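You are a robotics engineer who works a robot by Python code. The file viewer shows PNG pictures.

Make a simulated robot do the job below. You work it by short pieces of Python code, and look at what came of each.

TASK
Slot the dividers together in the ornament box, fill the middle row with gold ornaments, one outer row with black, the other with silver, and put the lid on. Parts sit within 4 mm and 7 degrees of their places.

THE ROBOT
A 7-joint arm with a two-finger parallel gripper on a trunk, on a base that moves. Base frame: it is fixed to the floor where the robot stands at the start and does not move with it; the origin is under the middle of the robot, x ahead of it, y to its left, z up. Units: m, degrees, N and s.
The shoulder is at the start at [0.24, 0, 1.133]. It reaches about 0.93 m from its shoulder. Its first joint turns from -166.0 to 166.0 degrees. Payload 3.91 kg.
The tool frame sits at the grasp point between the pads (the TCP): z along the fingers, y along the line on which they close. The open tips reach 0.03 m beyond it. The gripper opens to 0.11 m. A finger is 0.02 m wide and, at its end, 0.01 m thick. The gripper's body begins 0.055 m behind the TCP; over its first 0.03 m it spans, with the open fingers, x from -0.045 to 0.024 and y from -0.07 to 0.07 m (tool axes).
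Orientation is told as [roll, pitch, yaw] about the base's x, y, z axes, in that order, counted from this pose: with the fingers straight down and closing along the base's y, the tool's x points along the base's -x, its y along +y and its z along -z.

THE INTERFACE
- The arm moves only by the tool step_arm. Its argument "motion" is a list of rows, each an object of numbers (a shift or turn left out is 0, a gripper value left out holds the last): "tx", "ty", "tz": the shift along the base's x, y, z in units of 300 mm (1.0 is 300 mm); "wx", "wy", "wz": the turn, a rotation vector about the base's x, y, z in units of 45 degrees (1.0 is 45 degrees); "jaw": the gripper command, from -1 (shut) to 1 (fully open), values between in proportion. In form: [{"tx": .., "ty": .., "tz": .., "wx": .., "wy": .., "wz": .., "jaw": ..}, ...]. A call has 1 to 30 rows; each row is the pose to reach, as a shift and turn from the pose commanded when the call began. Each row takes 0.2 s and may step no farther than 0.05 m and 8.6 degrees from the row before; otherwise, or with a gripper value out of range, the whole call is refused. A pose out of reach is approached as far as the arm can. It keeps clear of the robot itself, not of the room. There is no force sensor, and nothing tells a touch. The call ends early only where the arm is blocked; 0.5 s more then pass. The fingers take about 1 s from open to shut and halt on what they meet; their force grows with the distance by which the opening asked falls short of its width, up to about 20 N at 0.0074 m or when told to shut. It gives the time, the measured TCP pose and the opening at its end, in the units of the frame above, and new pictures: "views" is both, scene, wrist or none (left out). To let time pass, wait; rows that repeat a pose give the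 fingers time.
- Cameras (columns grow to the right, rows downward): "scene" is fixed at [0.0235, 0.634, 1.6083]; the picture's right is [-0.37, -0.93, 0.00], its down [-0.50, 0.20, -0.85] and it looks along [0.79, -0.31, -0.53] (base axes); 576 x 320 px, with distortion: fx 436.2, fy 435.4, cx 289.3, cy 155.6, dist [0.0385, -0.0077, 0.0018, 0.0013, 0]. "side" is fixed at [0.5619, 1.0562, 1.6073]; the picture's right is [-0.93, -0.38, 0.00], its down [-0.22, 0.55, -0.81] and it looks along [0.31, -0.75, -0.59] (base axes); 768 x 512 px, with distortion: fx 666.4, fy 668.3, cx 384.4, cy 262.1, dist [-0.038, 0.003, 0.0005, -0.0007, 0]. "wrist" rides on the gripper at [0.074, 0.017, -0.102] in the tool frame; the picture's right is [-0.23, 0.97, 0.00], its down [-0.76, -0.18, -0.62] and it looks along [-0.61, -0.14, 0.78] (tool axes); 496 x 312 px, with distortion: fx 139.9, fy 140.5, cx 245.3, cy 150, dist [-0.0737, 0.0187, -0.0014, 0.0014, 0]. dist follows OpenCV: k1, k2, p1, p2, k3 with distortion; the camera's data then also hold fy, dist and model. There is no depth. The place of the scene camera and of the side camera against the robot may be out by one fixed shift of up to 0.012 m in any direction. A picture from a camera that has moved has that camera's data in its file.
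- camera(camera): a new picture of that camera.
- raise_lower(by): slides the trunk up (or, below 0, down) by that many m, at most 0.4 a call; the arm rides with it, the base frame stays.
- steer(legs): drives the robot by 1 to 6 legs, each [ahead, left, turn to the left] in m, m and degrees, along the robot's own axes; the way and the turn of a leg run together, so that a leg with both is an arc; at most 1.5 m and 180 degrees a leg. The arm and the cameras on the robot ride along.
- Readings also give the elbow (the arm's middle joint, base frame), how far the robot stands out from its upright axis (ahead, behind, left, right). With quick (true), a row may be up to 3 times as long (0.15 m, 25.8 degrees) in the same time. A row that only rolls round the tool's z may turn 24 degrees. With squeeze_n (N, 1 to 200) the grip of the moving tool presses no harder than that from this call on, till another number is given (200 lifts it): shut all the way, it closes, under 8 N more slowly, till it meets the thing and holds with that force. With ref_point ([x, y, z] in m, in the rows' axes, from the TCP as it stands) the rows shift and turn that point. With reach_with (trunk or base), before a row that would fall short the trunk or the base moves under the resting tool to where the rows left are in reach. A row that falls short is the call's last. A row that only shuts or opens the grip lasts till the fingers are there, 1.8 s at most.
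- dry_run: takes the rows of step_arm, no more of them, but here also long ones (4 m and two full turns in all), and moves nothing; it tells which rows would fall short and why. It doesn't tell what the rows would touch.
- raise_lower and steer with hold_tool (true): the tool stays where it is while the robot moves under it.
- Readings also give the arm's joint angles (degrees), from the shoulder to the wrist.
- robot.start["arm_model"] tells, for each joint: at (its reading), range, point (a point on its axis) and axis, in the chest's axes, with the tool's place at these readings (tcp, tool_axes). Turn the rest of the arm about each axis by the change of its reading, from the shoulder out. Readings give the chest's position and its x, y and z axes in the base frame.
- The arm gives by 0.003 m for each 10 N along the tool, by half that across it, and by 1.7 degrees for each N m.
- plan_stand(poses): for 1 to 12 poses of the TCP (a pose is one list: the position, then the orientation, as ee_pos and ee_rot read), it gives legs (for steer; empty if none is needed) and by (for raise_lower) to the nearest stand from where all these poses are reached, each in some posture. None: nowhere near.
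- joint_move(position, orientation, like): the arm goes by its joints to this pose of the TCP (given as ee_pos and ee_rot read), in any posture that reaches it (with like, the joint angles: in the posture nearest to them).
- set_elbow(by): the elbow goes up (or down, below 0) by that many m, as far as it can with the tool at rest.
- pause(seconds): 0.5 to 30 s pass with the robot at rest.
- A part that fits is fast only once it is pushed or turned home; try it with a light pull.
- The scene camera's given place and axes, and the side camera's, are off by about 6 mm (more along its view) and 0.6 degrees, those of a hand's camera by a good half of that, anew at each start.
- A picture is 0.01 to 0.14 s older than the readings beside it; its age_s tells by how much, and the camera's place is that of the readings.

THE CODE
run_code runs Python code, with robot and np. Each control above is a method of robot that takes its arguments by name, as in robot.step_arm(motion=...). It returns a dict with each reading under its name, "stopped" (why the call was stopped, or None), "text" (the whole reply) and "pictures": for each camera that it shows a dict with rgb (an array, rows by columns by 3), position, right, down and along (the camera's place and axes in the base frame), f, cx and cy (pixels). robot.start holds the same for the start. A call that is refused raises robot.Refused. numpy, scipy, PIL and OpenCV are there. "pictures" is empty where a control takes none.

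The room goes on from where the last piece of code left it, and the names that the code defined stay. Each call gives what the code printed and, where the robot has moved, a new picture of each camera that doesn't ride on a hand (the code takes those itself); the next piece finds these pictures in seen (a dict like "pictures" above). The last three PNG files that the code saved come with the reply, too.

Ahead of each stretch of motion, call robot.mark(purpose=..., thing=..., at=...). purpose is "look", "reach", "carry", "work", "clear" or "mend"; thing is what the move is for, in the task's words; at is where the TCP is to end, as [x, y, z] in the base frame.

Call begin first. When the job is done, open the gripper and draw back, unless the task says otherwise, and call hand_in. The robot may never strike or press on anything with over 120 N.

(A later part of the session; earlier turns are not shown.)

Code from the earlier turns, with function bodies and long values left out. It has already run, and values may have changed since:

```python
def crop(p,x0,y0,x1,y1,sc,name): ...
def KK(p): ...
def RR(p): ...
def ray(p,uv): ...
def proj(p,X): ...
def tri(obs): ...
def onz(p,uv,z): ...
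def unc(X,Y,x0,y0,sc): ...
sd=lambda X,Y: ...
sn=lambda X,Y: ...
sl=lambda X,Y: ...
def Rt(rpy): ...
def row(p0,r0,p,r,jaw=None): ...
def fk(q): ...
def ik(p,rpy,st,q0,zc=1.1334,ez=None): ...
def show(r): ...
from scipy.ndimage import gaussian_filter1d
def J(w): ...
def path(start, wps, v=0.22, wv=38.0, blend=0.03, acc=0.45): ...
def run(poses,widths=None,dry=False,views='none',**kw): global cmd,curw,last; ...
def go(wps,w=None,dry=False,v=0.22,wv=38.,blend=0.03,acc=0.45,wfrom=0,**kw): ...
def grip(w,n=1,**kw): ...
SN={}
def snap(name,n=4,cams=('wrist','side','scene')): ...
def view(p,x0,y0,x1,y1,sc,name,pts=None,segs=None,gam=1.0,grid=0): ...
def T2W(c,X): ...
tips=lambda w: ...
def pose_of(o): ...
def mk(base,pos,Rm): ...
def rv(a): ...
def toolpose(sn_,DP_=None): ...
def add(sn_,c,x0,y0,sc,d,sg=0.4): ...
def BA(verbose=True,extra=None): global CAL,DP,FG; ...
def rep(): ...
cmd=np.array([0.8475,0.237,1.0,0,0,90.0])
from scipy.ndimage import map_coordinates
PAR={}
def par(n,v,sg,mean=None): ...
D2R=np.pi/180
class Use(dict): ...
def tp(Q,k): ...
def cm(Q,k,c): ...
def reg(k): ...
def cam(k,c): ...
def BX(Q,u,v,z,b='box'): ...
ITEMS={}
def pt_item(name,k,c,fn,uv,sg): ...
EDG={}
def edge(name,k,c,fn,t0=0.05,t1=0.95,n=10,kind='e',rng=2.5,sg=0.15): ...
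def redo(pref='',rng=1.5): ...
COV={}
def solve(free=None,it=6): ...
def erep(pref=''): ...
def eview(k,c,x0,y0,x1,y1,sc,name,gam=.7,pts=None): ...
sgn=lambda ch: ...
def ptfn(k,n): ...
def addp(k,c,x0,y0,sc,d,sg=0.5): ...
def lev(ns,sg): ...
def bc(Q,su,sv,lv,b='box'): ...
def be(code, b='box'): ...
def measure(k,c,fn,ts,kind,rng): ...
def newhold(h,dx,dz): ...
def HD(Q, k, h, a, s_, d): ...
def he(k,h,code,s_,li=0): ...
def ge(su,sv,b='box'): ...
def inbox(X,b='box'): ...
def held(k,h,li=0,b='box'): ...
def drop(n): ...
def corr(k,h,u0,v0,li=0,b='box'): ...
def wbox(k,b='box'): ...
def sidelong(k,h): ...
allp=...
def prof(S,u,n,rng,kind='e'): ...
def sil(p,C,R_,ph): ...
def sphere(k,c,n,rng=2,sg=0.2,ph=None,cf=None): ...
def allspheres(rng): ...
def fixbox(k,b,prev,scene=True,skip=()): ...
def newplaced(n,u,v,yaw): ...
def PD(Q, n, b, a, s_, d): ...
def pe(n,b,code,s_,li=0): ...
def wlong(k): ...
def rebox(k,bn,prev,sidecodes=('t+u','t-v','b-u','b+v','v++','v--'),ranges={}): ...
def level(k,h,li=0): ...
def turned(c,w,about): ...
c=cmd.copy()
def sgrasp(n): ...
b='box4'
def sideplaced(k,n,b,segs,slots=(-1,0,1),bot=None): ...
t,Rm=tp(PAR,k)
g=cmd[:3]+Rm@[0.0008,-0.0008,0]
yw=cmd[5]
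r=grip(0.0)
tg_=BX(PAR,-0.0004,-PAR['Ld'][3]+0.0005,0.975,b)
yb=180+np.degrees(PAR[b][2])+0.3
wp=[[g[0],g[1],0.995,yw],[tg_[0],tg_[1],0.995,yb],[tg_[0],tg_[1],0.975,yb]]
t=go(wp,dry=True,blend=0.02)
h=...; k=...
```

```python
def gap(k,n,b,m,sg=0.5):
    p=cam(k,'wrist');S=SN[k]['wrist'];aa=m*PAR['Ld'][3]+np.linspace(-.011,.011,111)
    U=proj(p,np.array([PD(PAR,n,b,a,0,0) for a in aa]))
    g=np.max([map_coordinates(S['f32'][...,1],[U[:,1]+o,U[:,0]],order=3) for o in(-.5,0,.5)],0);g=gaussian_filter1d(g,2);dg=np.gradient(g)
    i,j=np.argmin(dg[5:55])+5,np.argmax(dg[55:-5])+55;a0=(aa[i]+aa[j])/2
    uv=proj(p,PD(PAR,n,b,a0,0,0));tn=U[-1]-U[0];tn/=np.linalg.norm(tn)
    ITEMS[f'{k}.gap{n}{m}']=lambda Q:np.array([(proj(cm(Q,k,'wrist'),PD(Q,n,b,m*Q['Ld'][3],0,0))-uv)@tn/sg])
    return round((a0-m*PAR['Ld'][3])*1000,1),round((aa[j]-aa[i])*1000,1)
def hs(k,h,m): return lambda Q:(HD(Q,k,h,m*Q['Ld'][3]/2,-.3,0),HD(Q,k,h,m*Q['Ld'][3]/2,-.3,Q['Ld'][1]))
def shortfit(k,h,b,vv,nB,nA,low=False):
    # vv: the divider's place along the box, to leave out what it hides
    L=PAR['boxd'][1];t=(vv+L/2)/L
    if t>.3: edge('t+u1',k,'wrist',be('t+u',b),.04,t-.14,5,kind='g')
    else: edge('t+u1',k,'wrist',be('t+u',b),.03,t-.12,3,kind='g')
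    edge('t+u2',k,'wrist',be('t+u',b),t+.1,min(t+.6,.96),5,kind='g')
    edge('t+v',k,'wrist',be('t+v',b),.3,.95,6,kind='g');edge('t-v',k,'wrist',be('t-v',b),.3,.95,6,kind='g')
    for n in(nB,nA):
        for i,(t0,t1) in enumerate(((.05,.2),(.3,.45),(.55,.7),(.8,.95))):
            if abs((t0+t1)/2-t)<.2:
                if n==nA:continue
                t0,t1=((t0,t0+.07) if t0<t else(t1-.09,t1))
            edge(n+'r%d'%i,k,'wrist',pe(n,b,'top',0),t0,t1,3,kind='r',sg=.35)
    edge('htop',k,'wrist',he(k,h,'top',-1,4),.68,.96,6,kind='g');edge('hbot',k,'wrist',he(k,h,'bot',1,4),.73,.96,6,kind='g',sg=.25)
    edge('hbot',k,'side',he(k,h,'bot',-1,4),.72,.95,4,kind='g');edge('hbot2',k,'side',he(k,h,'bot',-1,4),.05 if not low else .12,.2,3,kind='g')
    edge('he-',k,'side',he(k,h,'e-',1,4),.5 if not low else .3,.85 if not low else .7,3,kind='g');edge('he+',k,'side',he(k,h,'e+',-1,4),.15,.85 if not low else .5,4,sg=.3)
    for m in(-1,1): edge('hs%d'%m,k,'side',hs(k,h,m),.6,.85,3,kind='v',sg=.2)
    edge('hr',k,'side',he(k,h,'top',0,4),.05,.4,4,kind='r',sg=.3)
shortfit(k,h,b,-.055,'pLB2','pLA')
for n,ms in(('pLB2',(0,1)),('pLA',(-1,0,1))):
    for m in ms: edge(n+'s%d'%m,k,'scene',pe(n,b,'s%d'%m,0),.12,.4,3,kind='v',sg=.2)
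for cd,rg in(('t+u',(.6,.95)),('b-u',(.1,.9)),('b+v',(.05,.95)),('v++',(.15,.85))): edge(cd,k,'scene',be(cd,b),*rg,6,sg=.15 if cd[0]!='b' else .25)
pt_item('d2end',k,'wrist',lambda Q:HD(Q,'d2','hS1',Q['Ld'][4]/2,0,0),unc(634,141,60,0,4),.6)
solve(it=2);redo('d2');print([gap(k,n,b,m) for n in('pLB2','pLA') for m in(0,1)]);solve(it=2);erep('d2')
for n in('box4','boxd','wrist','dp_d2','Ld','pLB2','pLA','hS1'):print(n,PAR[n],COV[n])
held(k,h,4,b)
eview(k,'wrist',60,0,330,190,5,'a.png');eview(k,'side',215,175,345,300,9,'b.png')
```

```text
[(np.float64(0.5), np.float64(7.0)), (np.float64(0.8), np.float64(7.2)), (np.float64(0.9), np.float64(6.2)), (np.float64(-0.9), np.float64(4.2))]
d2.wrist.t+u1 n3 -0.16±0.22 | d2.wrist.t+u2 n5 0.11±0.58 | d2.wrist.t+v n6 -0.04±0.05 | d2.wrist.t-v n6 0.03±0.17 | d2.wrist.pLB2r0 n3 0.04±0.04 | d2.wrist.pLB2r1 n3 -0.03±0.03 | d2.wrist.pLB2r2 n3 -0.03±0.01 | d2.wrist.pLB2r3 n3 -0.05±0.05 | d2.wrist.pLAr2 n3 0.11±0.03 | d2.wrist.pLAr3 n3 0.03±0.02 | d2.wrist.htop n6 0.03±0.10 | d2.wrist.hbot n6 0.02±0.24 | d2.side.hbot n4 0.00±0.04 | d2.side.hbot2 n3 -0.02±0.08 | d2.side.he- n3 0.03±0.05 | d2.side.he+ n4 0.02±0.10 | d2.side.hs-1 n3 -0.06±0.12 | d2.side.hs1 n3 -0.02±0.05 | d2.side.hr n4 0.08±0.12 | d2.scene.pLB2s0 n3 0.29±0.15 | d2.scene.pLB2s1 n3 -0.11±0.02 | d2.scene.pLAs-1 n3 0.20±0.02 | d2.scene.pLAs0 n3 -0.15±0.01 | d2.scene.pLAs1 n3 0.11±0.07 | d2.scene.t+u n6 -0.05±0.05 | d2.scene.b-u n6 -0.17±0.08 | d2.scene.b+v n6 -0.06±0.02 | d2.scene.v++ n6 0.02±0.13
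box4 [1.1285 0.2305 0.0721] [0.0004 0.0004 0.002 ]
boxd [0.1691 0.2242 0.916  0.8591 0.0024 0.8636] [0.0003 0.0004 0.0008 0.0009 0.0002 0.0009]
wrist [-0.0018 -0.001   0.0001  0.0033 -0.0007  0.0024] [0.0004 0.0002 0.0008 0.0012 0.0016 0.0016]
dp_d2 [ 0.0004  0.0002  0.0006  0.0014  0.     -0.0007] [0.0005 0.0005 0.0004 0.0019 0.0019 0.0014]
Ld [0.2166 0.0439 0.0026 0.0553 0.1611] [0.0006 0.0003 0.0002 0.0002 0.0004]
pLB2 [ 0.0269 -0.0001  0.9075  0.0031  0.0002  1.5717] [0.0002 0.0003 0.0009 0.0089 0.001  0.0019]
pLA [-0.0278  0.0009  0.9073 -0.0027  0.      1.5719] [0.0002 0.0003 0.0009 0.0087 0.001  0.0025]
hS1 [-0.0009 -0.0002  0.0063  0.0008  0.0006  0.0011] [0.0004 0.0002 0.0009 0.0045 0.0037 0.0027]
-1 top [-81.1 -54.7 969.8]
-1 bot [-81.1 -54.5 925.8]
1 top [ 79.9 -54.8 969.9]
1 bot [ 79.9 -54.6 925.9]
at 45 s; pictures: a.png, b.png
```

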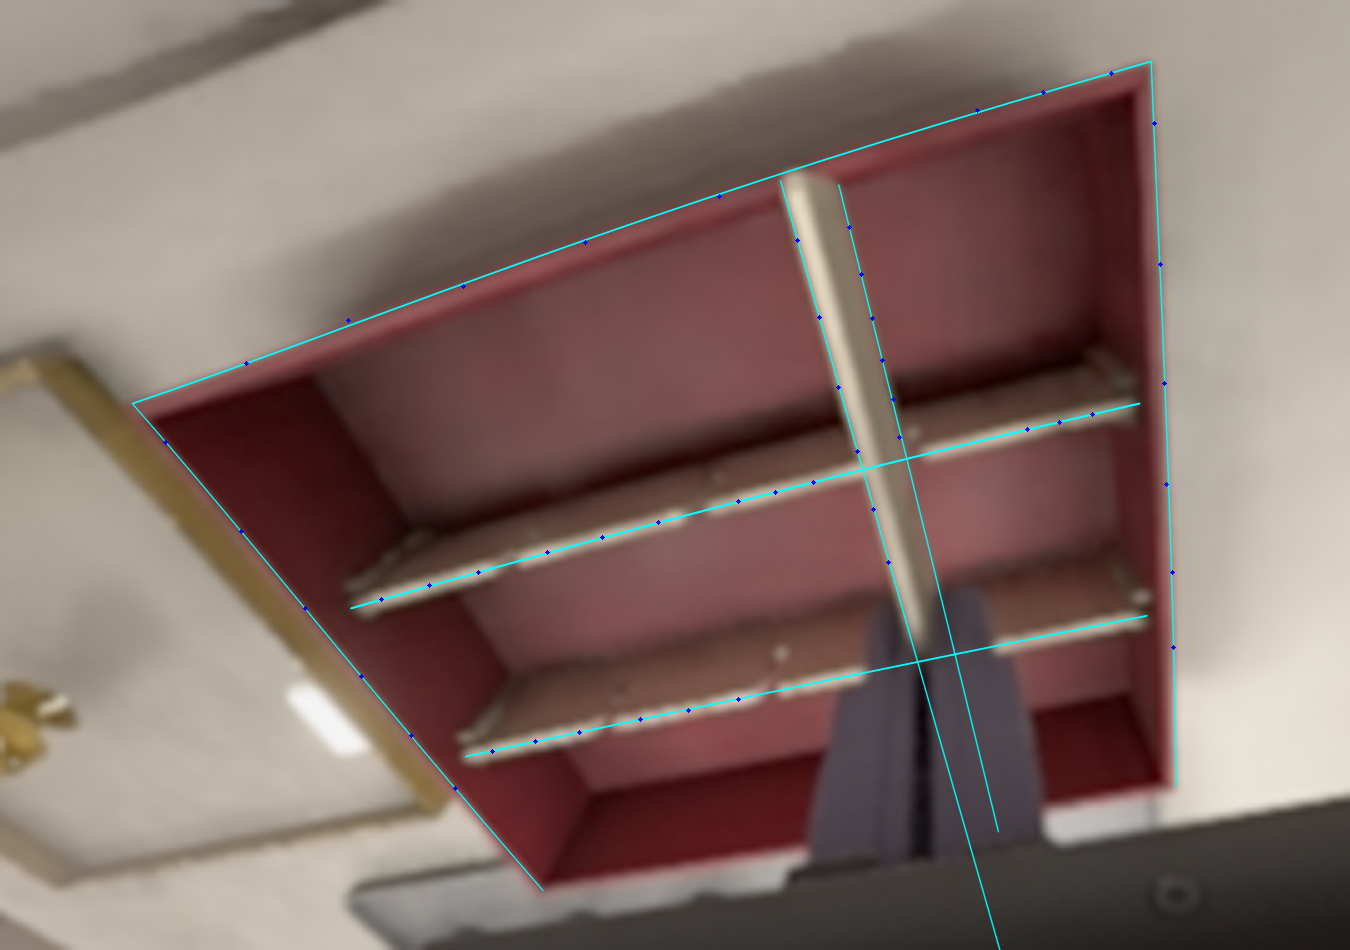

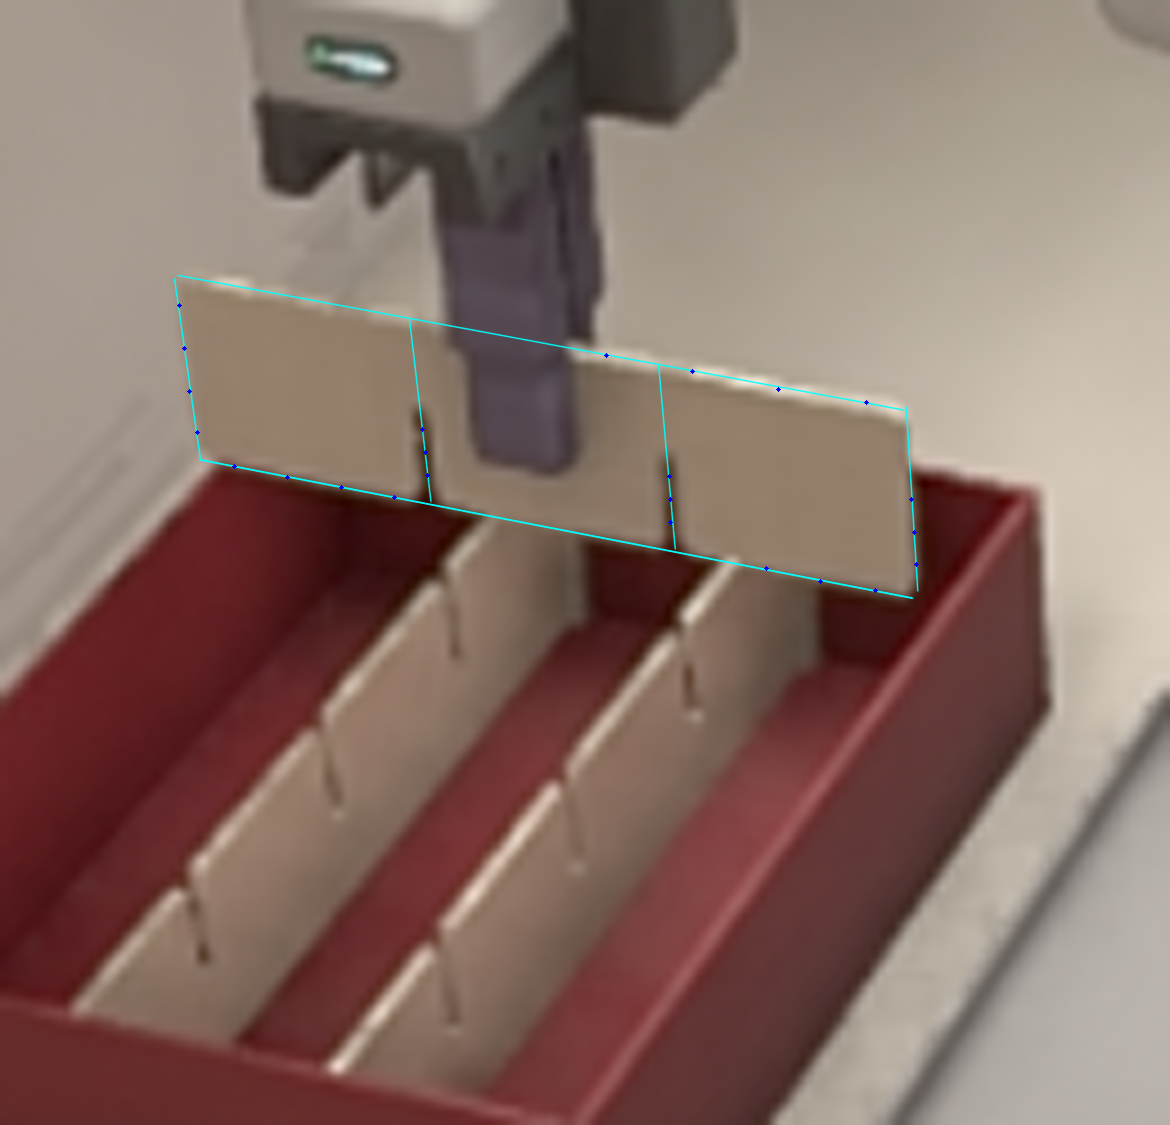

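```python
def slotv(nB,nA,m): return (PAR[nB][1]+PAR[nA][1])/2+m*PAR['Ld'][3]
def midu(nB,nA): return (PAR[nB][0]+PAR[nA][0])/4
d,a,zb=corr(k,h,midu('pLB2','pLA'),slotv('pLB2','pLA',-1),4,b)
c=cmd.copy();c[:2]+=d[:2];c[5]+=a
robot.mark(purpose='carry',thing='first short divider',at=[c[0],c[1],0.958])
go([[c[0],c[1],0.971,c[5]],[c[0],c[1],0.958,c[5]]],v=0.03,blend=0.002,acc=0.1)
snap('d3',6);k='d3';reg(k)
shortfit(k,h,b,-.055,'pLB2','pLA',True);solve(['dp_d3'],2);redo('d3');solve(['dp_d3'],2);erep('d3');held(k,h,4,b)
d,a,zb=corr(k,h,midu('pLB2','pLA'),slotv('pLB2','pLA',-1),4,b)
eview(k,'wrist',40,0,330,190,4,'a.png');view(cam(k,'side'),225,190,335,290,10,'b.png',gam=.7)
```

```text
shift mm [ 0.36 -0.27  0.  ] turn 0.03 bottom z 0.9258 0.9259
t 46.6 cmd [  1.1324   0.176    0.958    0.       0.     184.4741] err mm [-0.1 -1.   0.6] deg [-0.1  0.  -0.4] w 0.002 q [-40.6, 96.6, 94.0, 73.3, 82.7, 88.2, -31.8] chest [0.4221, 0.0736, 1.1335]
d3.wrist.t+u1 n2 -0.15±0.16 | d3.wrist.t+u2 n5 0.22±0.45 | d3.wrist.t+v n6 0.00±0.07 | d3.wrist.t-v n6 -0.13±0.25 | d3.wrist.pLB2r0 n3 0.19±0.06 | d3.wrist.pLB2r1 n3 0.10±0.04 | d3.wrist.pLB2r2 n3 -0.03±0.03 | d3.wrist.pLB2r3 n3 0.04±0.03 | d3.wrist.pLAr2 n3 0.10±0.02 | d3.wrist.pLAr3 n3 0.07±0.03 | d3.wrist.htop n6 0.04±0.09 | d3.wrist.hbot n6 -0.02±0.14 | d3.side.hbot n4 -0.12±0.07 | d3.side.hbot2 n3 -0.15±0.08 | d3.side.he- n3 0.15±0.07 | d3.side.he+ n4 -0.02±0.11 | d3.side.hs-1 n3 0.01±0.05 | d3.side.hs1 n3 0.04±0.07 | d3.side.hr n4 0.14±0.11
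-1 top [-80.8 -54.7 953.2]
-1 bot [-80.8 -54.6 909.3]
1 top [ 80.2 -54.7 953.2]
1 bot [ 80.2 -54.6 909.3]
shift mm [ 0.1  -0.27  0.  ] turn 0.0 bottom z 0.9093 0.9093
at 47 s; pictures: scene, side, a.png, b.png
```

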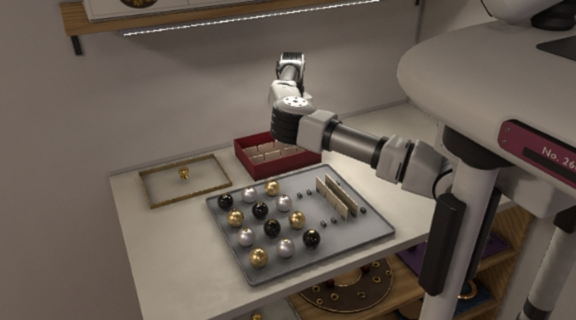

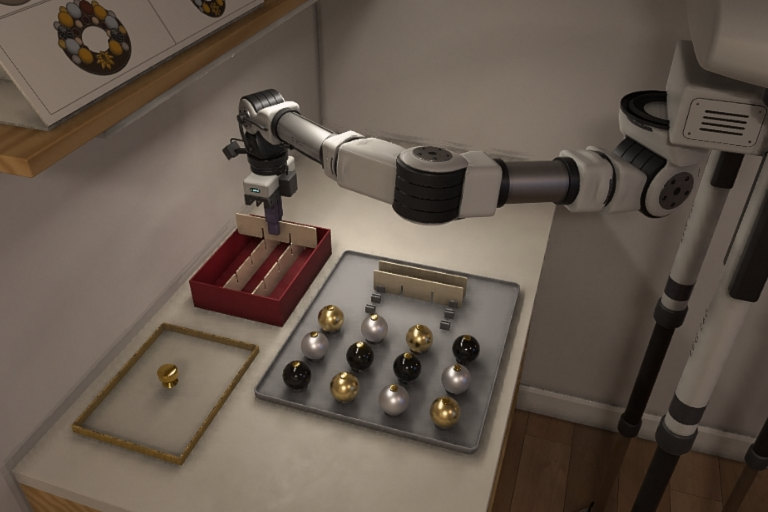

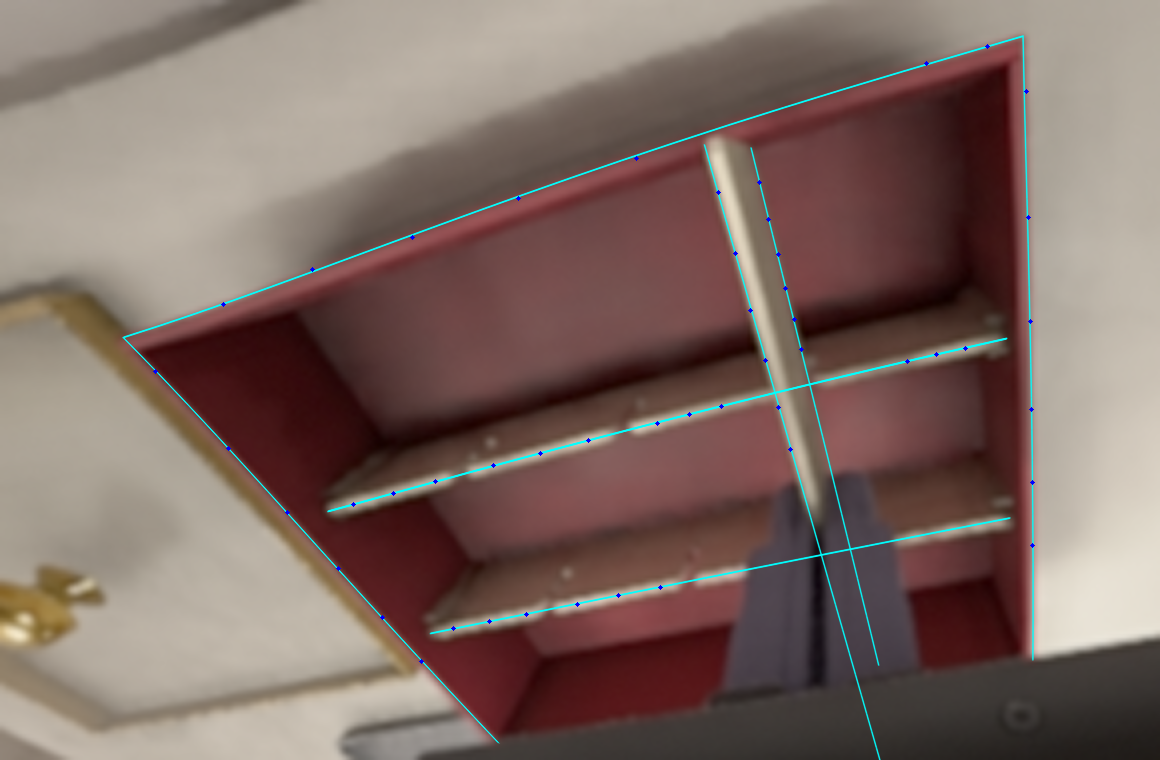

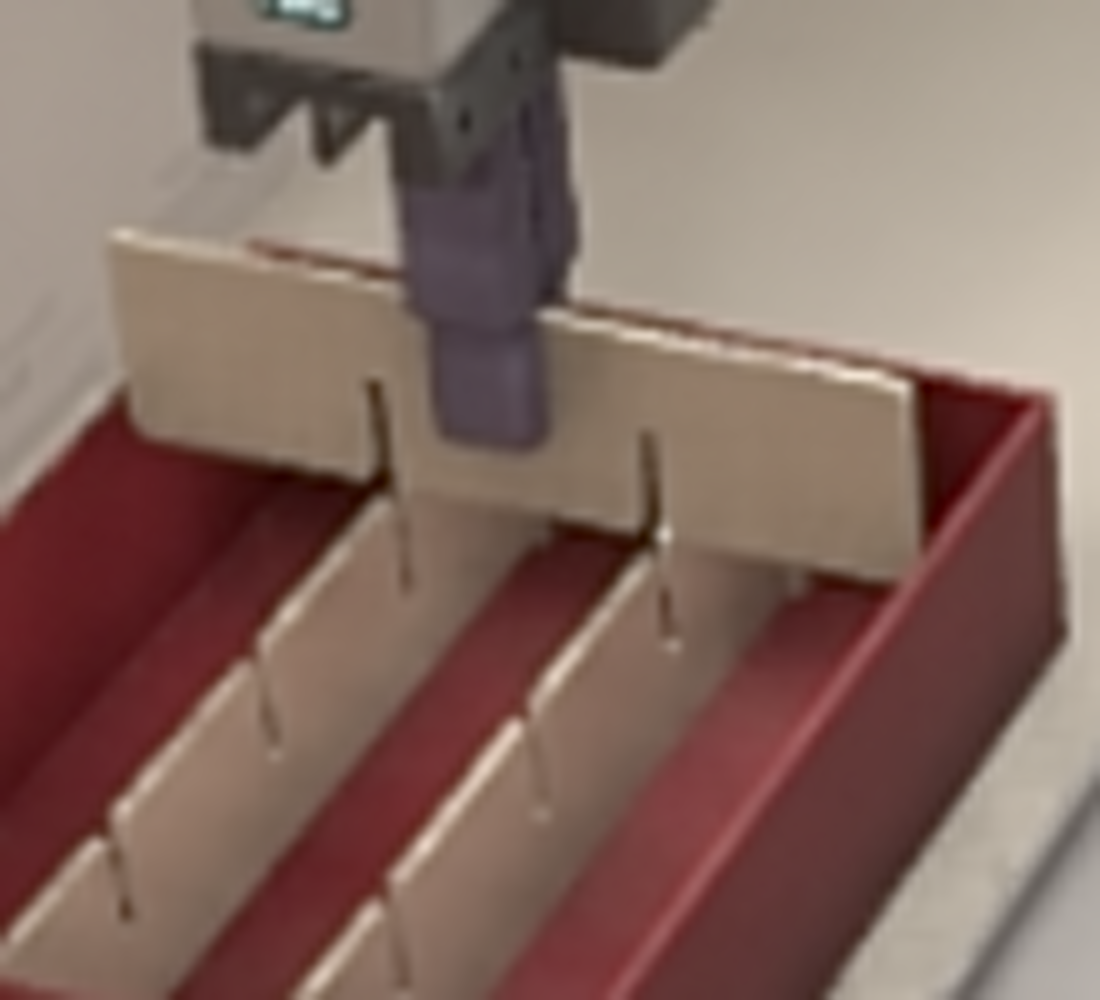

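```python
c=cmd.copy();c[:2]+=d[:2];c1=c.copy();c1[2]-=.002;c[2]=0.928
robot.mark(purpose='carry',thing='first short divider',at=[c[0],c[1],0.911])
r=go([c1,c],v=0.025,blend=0.001,acc=0.1)
def slip(k0,k1):
    A=SN[k0]['wrist']['f32'][120:138,236:248].mean(2);B=SN[k1]['wrist']['f32'][120:138,236:248].mean(2);return np.corrcoef(A.ravel(),B.ravel())[0,1]
snap('d4',3);print('same hold',slip('d3','d4'))
if r['ee_pos'][2]-c[2]<0.003 and slip('d3','d4')>0.93:
    c[2]=0.911;go([c],v=0.025,acc=0.1);snap('d4',4)
k='d4';reg(k);sg_=[he(k,h,a_,b_,4)(PAR) for a_,b_ in(('top',1),('bot',-1))]
view(cam(k,'wrist'),40,0,380,190,4,'a.png',gam=.7);view(cam(k,'side'),225,190,335,290,10,'b.png',gam=.7,segs=sg_)
```

```text
t 48.6 cmd [  1.1325   0.1757   0.928    0.       0.     184.4741] err mm [-1.1 -1.1  1.6] deg [-0.1 -0.1 -0.4] w 0.002 q [-40.7, 94.4, 95.7, 73.9, 84.3, 85.9, -32.2] chest [0.4222, 0.0736, 1.1335]
same hold 0.9916260906813064
t 50.0 cmd [  1.1325   0.1757   0.911    0.       0.     184.4741] err mm [ 0.3 -1.4  1.6] deg [-0.2  0.  -0.4] w 0.002 q [-40.5, 93.2, 96.6, 73.8, 85.2, 84.7, -32.3] chest [0.4219, 0.0736, 1.1336]
at 50 s; pictures: scene, side, a.png, b.png
```

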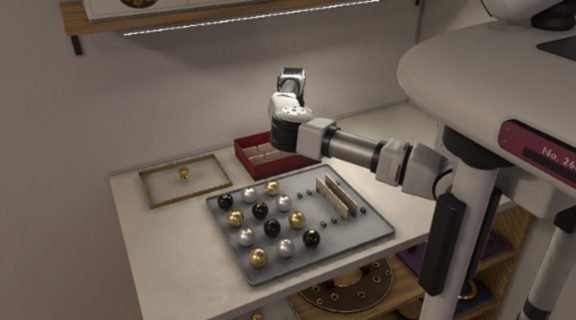

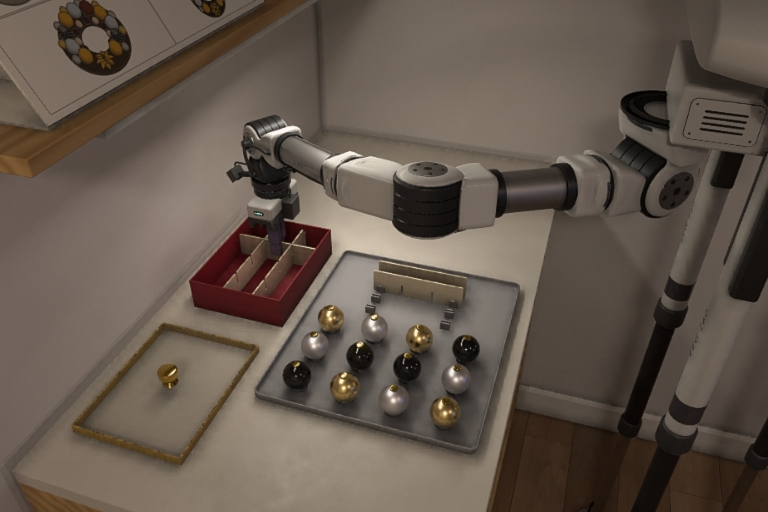

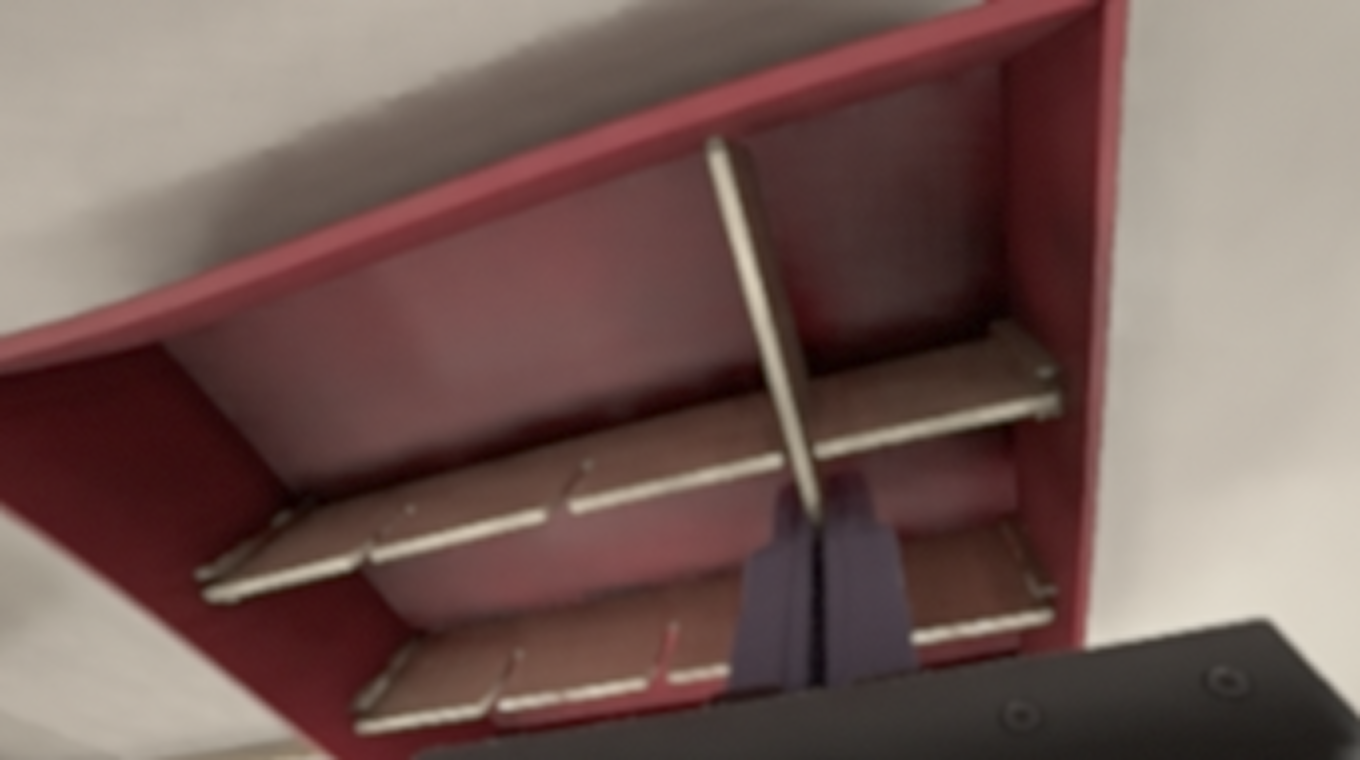

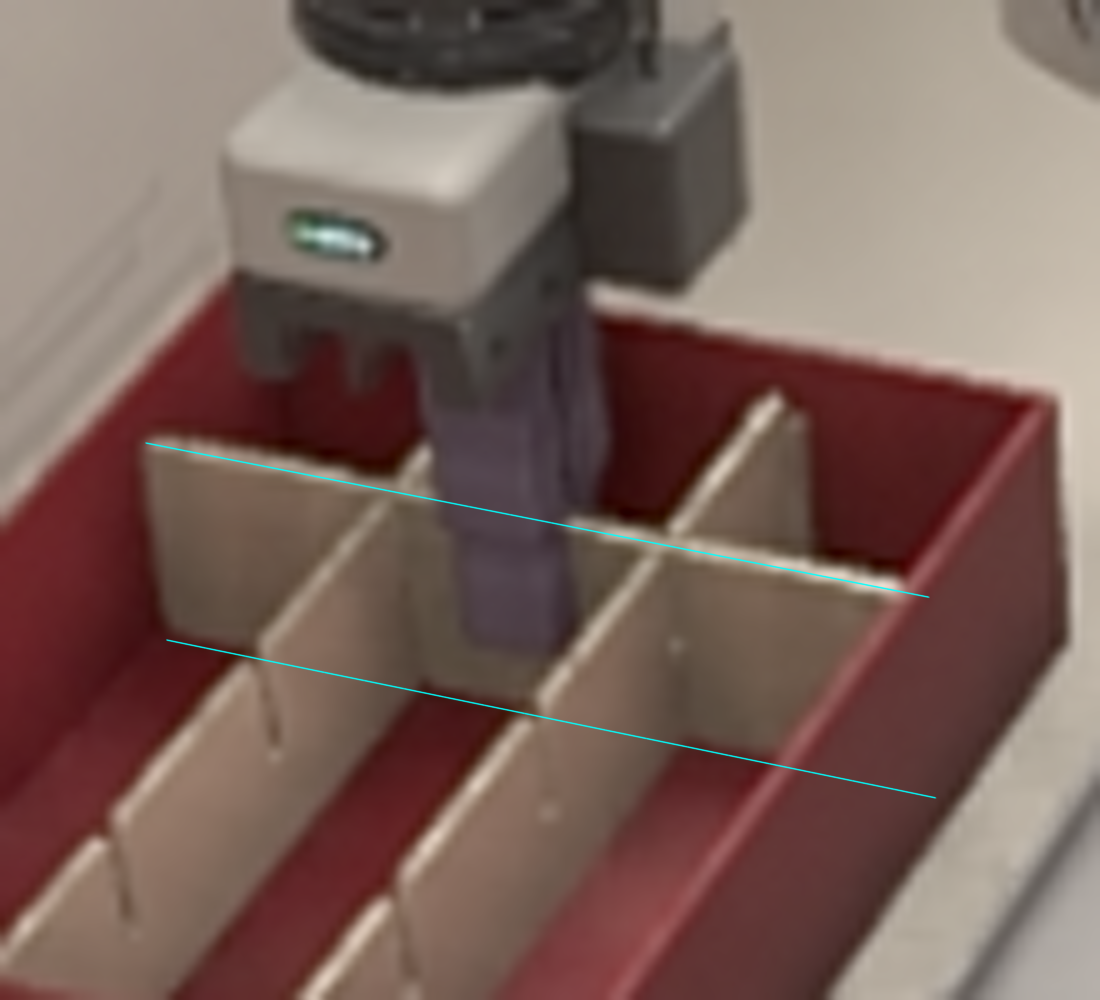

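```python
def fetch_short(n,name,prevname,m,k0,k1,bnew,bprev,nB,nA,pB,pA):
    global b
    c=cmd.copy();g,yw=sgrasp(n);g=g+[0,0.0007,0];yw+=0.3
    wp=[[c[0],c[1],0.98,c[5]],[g[0],g[1],0.98,yw],[g[0],g[1],0.9115,yw]]
    t=go(wp,dry=True,blend=0.015,acc=0.35);assert t.startswith('every'),t
    robot.mark(purpose='clear',thing=prevname,at=[c[0],c[1],0.98]);grip(0.016)
    robot.mark(purpose='reach',thing=name,at=[g[0],g[1],0.9115]);go(wp,blend=0.015,acc=0.35)
    r=grip(0.0);assert 0.001<r['gripper_width']<0.004
    snap(k0,5);reg(k0);rebox(k0,bnew,bprev);b=bnew
    newplaced(nB,*PAR[pB][:2],90*D2R);newplaced(nA,*PAR[pA][:2],90*D2R)
    for q in(nB,nA): sideplaced(k0,q,b,((.03,.18),(.32,.43),(.57,.7)),slots=[i for i in(0,1) if i>=m])
    ITEMS['flo'+k0]=lambda Q:np.array([(Q[q][2]-Q['Ld'][1]-Q['boxd'][5])/.0003 for q in(nB,nA)]+[Q[q][4]/.001 for q in(nB,nA)]+[(Q[nB][1]-Q[nA][1])/.001])
    solve([b,nB,nA],3);print(PAR[nB],PAR[nA])
    newhold('h'+n,0.0,0.0063)
    tg_=BX(PAR,midu(nB,nA),slotv(nB,nA,m),0.973,b)+[-0.0004,0.0003,0];yb=180+np.degrees(PAR[b][2])+0.33
    wp=[[g[0],g[1],0.992,yw],[tg_[0],tg_[1],0.992,yb],[tg_[0],tg_[1],0.973,yb]]
    t=go(wp,dry=True,blend=0.02);assert t.startswith('every'),t
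    robot.mark(purpose='carry',thing=name,at=list(tg_));go(wp,blend=0.02)
    snap(k1,6);reg(k1)
fetch_short('S2','second short divider','first short divider',0,'e1','e2','box5','box4','pLB3','pLA3','pLB2','pLA')
k='e2';h='hS2'
shortfit(k,h,b,0,'pLB3','pLA3')
fr=['dp_e2',h,b,'pLB3','pLA3'];solve(fr,2);redo('e2');print([gap(k,n,b,1) for n in('pLB3','pLA3')]);solve(fr,2);erep('e2');print(PAR[h],PAR['pLB3'],PAR['pLA3']);held(k,h,4,b)
d,a,zb=corr(k,h,midu('pLB3','pLA3'),slotv('pLB3','pLA3',0),4,b)
eview(k,'wrist',90,0,360,190,5,'a.png');eview(k,'side',205,190,335,310,9,'b.png')
```

```text
t 50.8 cmd [  1.1325   0.1757   0.911    0.       0.     184.4741] err mm [-1.  -1.6  0.6] deg [-0.1  0.  -0.4] w 0.0156 q [-40.5, 93.2, 96.7, 73.8, 85.3, 84.6, -32.3] chest [0.422, 0.0736, 1.1335]
t 53.8 cmd [  0.8517   0.1825   0.9115   0.       0.     184.5422] err mm [ 0.3 -1.   1.6] deg [-0.1 -0.1 -0.4] w 0.0156 q [-78.5, 97.6, 95.5, 134.2, 88.4, 81.0, -54.6] chest [0.4212, 0.0722, 1.132]
t 54.6 cmd [  0.8517   0.1825   0.9115   0.       0.     184.5422] err mm [ 0.1 -1.   1.7] deg [-0.1  0.  -0.4] w 0.0018 q [-78.5, 97.6, 95.5, 134.2, 88.4, 81.0, -54.6] chest [0.4212, 0.0722, 1.132]
box5 [1.128  0.2306] 3.99 moved mm [-0.5   0.07] -0.14
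[0.0269 0.0005 0.9075 0.0059 0.0001 1.5738] [-0.0283  0.0009  0.9074  0.002   0.      1.5743]
t 57.2 cmd [  1.1272   0.2316   0.973    0.       0.     184.3353] err mm [-2.3 -0.2  1.8] deg [-0.1  0.  -0.2] w 0.0018 q [-45.1, 98.3, 93.7, 71.7, 81.1, 89.3, -25.7] chest [0.4218, 0.0733, 1.1293]
no edge e2.wrist.t+u1
[(np.float64(-0.2), np.float64(6.0)), (np.float64(-0.4), np.float64(6.0))]
e2.wrist.t+u2 n5 -0.05±0.58 | e2.wrist.t+v n6 -0.05±0.44 | e2.wrist.t-v n5 0.01±0.14 | e2.wrist.pLB3r0 n3 0.01±0.04 | e2.wrist.pLB3r1 n3 0.01±0.04 | e2.wrist.pLB3r2 n3 -0.05±0.02 | e2.wrist.pLB3r3 n3 -0.06±0.00 | e2.wrist.pLA3r0 n3 0.04±0.04 | e2.wrist.pLA3r3 n3 -0.11±0.03 | e2.wrist.htop n6 0.00±0.09 | e2.wrist.hbot n6 0.04±0.17 | e2.side.hbot n4 -0.01±0.13 | e2.side.hbot2 n3 -0.04±0.07 | e2.side.he- n3 -0.10±0.03 | e2.side.he+ n4 0.05±0.13 | e2.side.hs-1 n3 0.10±0.05 | e2.side.hs1 n3 0.05±0.02 | e2.side.hr n4 0.17±0.10
[ 0.0002 -0.0001  0.0053  0.0005 -0.0008  0.0024] [0.027  0.0001 0.9074 0.005  0.0002 1.5725] [-0.0282  0.0006  0.9073  0.0004  0.0002  1.573 ]
-1 top [-82.6   1.8 969. ]
-1 bot [-82.7   1.9 925.1]
1 top [ 78.5   1.8 968.7]
1 bot [ 78.4   2.  924.8]
shift mm [ 1.96 -1.44  0.  ] turn -0.03 bottom z 0.9251 0.9248
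at 57 s; pictures: scene, side, a.png, b.png
```

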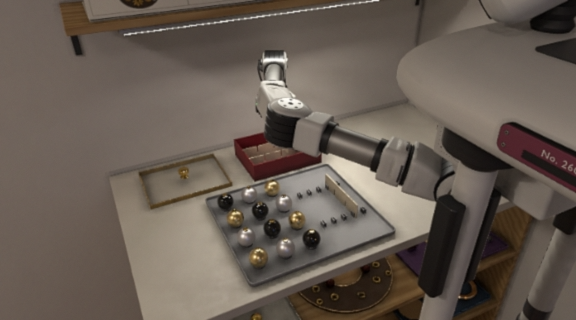

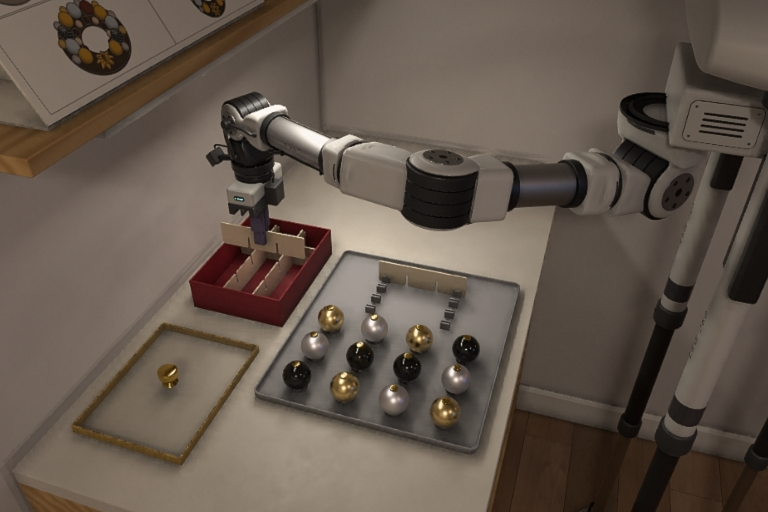

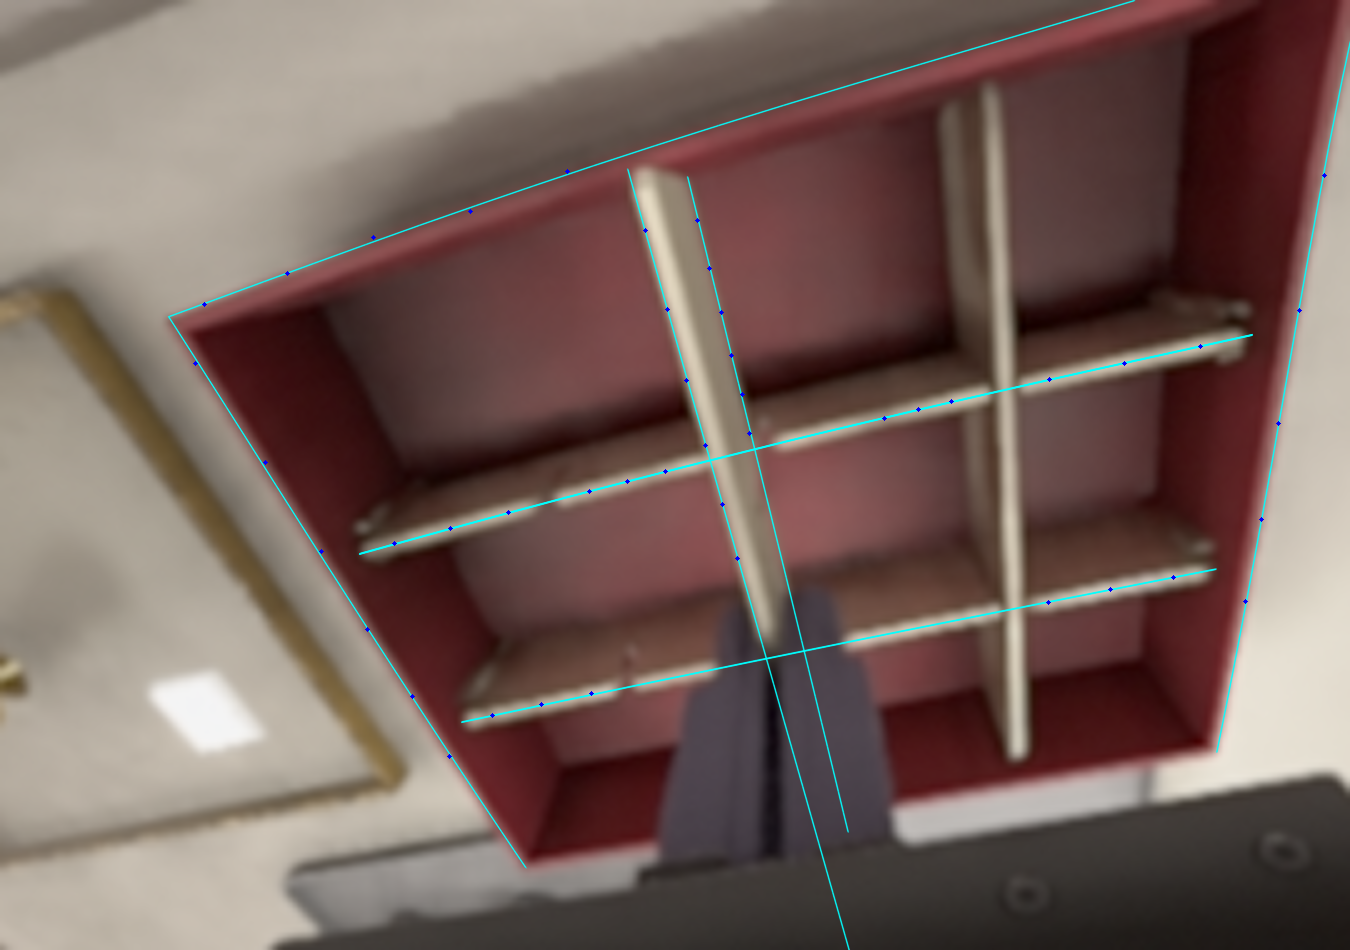

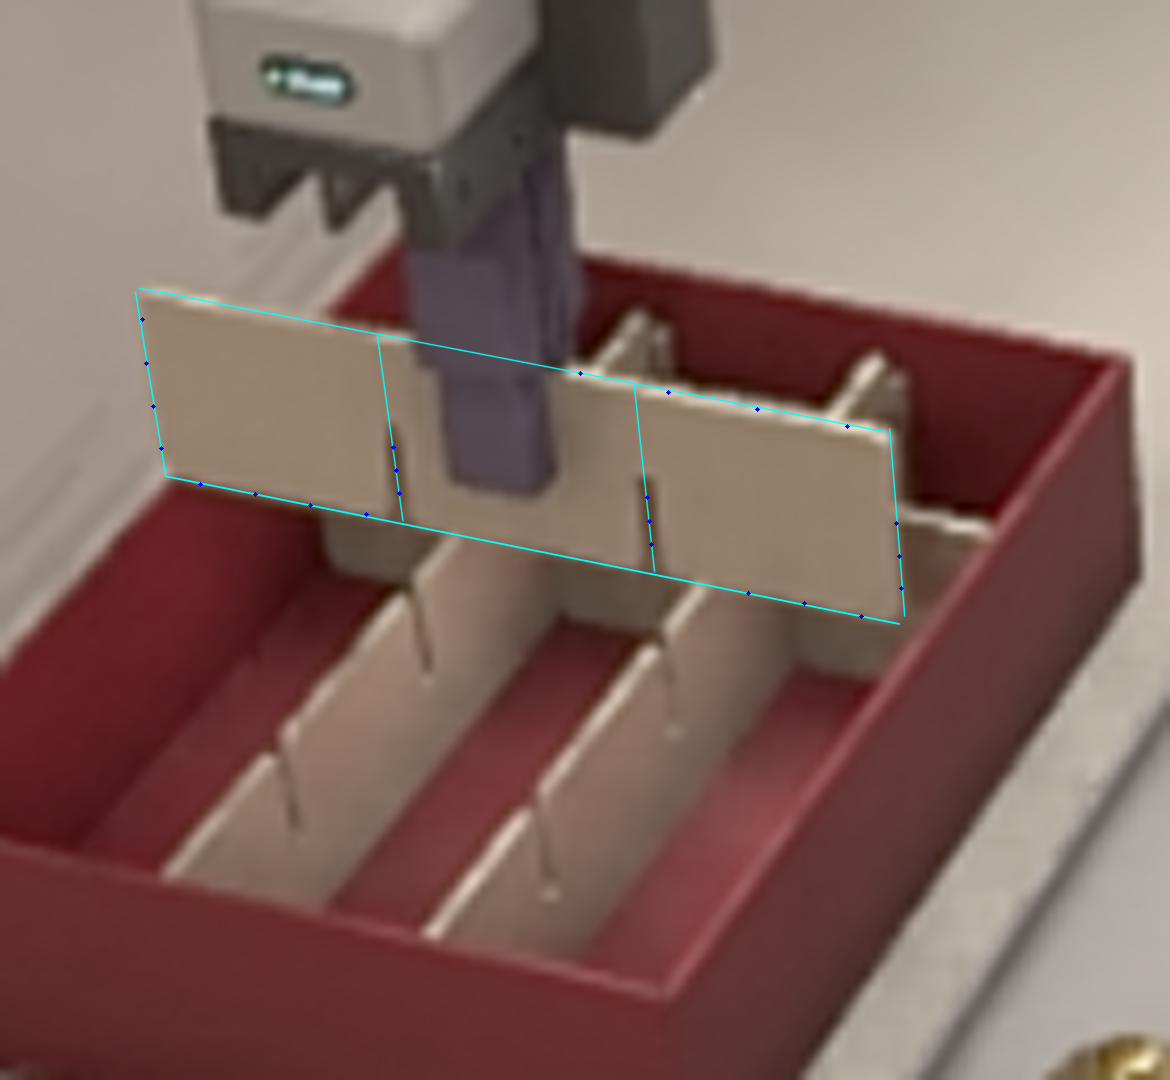

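```python
def insert_short(name,h,m,k1,k2,nB,nA,d,a):
    c=cmd.copy();c[:2]+=d[:2]*0.85;c[5]+=a
    robot.mark(purpose='carry',thing=name,at=[c[0],c[1],0.911])
    r=go([[c[0],c[1],0.969,c[5]],[c[0],c[1],0.958,c[5]]],v=0.03,blend=0.002,acc=0.1)
    snap(k1,6);reg(k1)
    shortfit(k1,h,b,m*.055,nB,nA,True);solve(['dp_'+k1],2);redo(k1);solve(['dp_'+k1],2);erep(k1);held(k1,h,4,b)
    d,a,zb=corr(k1,h,midu(nB,nA),slotv(nB,nA,m),4,b)
    view(cam(k1,'side'),195,200,335,320,9,'a.png',gam=.7)
    assert np.abs(d).max()<0.0018 and abs(a)<0.5 and zb<0.912 and abs(r['ee_rot'][1])<0.35
    c=cmd.copy();c[:2]+=d[:2]*.85;c[5]+=a;c1=c.copy();c1[2]-=.002;c[2]=0.928
    r=go([c1,c],v=0.025,blend=0.001,acc=0.1)
    snap(k2,3);print('same hold',slip(k1,k2))
    if r['ee_pos'][2]-c[2]<0.0035 and slip(k1,k2)>0.93:
        c[2]=0.9105;go([c],v=0.025,acc=0.1);snap(k2,4);print('same hold',slip(k1,k2))
    reg(k2);view(cam(k2,'side'),195,200,335,320,9,'b.png',gam=.7);view(cam(k2,'wrist'),40,0,440,190,3,'c.png',gam=.7)
insert_short('second short divider','hS2',0,'e3','e4','pLB3','pLA3',d,a)
```

```text
t 58.5 cmd [  1.1289   0.2304   0.958    0.       0.     184.3094] err mm [-1.9 -0.1  1.7] deg [-0.1  0.  -0.2] w 0.0018 q [-44.6, 97.2, 94.6, 71.5, 81.9, 88.1, -25.8] chest [0.4219, 0.0732, 1.1292]
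e3.wrist.t+u1 n3 0.25±0.14 | e3.wrist.t+u2 n5 0.13±0.57 | e3.wrist.t+v n6 -0.00±0.27 | e3.wrist.t-v n5 -0.10±0.05 | e3.wrist.pLB3r0 n3 -0.24±0.03 | e3.wrist.pLB3r1 n3 -0.28±0.07 | e3.wrist.pLB3r2 n3 -0.07±0.07 | e3.wrist.pLB3r3 n3 -0.03±0.01 | e3.wrist.pLA3r0 n3 -0.31±0.02 | e3.wrist.pLA3r3 n3 -0.08±0.07 | e3.wrist.htop n6 0.01±0.09 | e3.wrist.hbot n6 0.08±0.15 | e3.side.hbot n4 0.08±0.15 | e3.side.hbot2 n3 0.01±0.18 | e3.side.he- n3 0.31±0.08 | e3.side.he+ n4 0.42±0.08 | e3.side.hs-1 n3 0.40±0.04 | e3.side.hs1 n3 0.26±0.05 | e3.side.hr n4 0.34±0.09
-1 top [-80.3  -0.  953.3]
-1 bot [-80.2   0.2 909.4]
1 top [ 80.7   0.5 953.7]
1 bot [ 80.8   0.7 909.8]
shift mm [-0.59 -0.14  0.  ] turn -0.2 bottom z 0.9094 0.9098
t 60.5 cmd [  1.1284   0.2303   0.928    0.       0.     184.1048] err mm [ 0.1 -0.2  2.1] deg [-0.1 -0.1 -0. ] w 0.0018 q [-44.6, 95.0, 96.2, 71.8, 83.5, 85.8, -26.1] chest [0.4219, 0.0733, 1.1292]
same hold 0.9947144289006535
t 61.6 cmd [  1.1284   0.2303   0.9105   0.       0.     184.1048] err mm [ 0.3 -0.6  3.1] deg [-0.1  0.  -0. ] w 0.0018 q [-44.3, 93.8, 97.1, 71.5, 84.3, 84.6, -26.0] chest [0.4217, 0.0732, 1.1293]
same hold 0.9740813830194254
at 62 s; pictures: scene, side, a.png, b.png, c.png
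```

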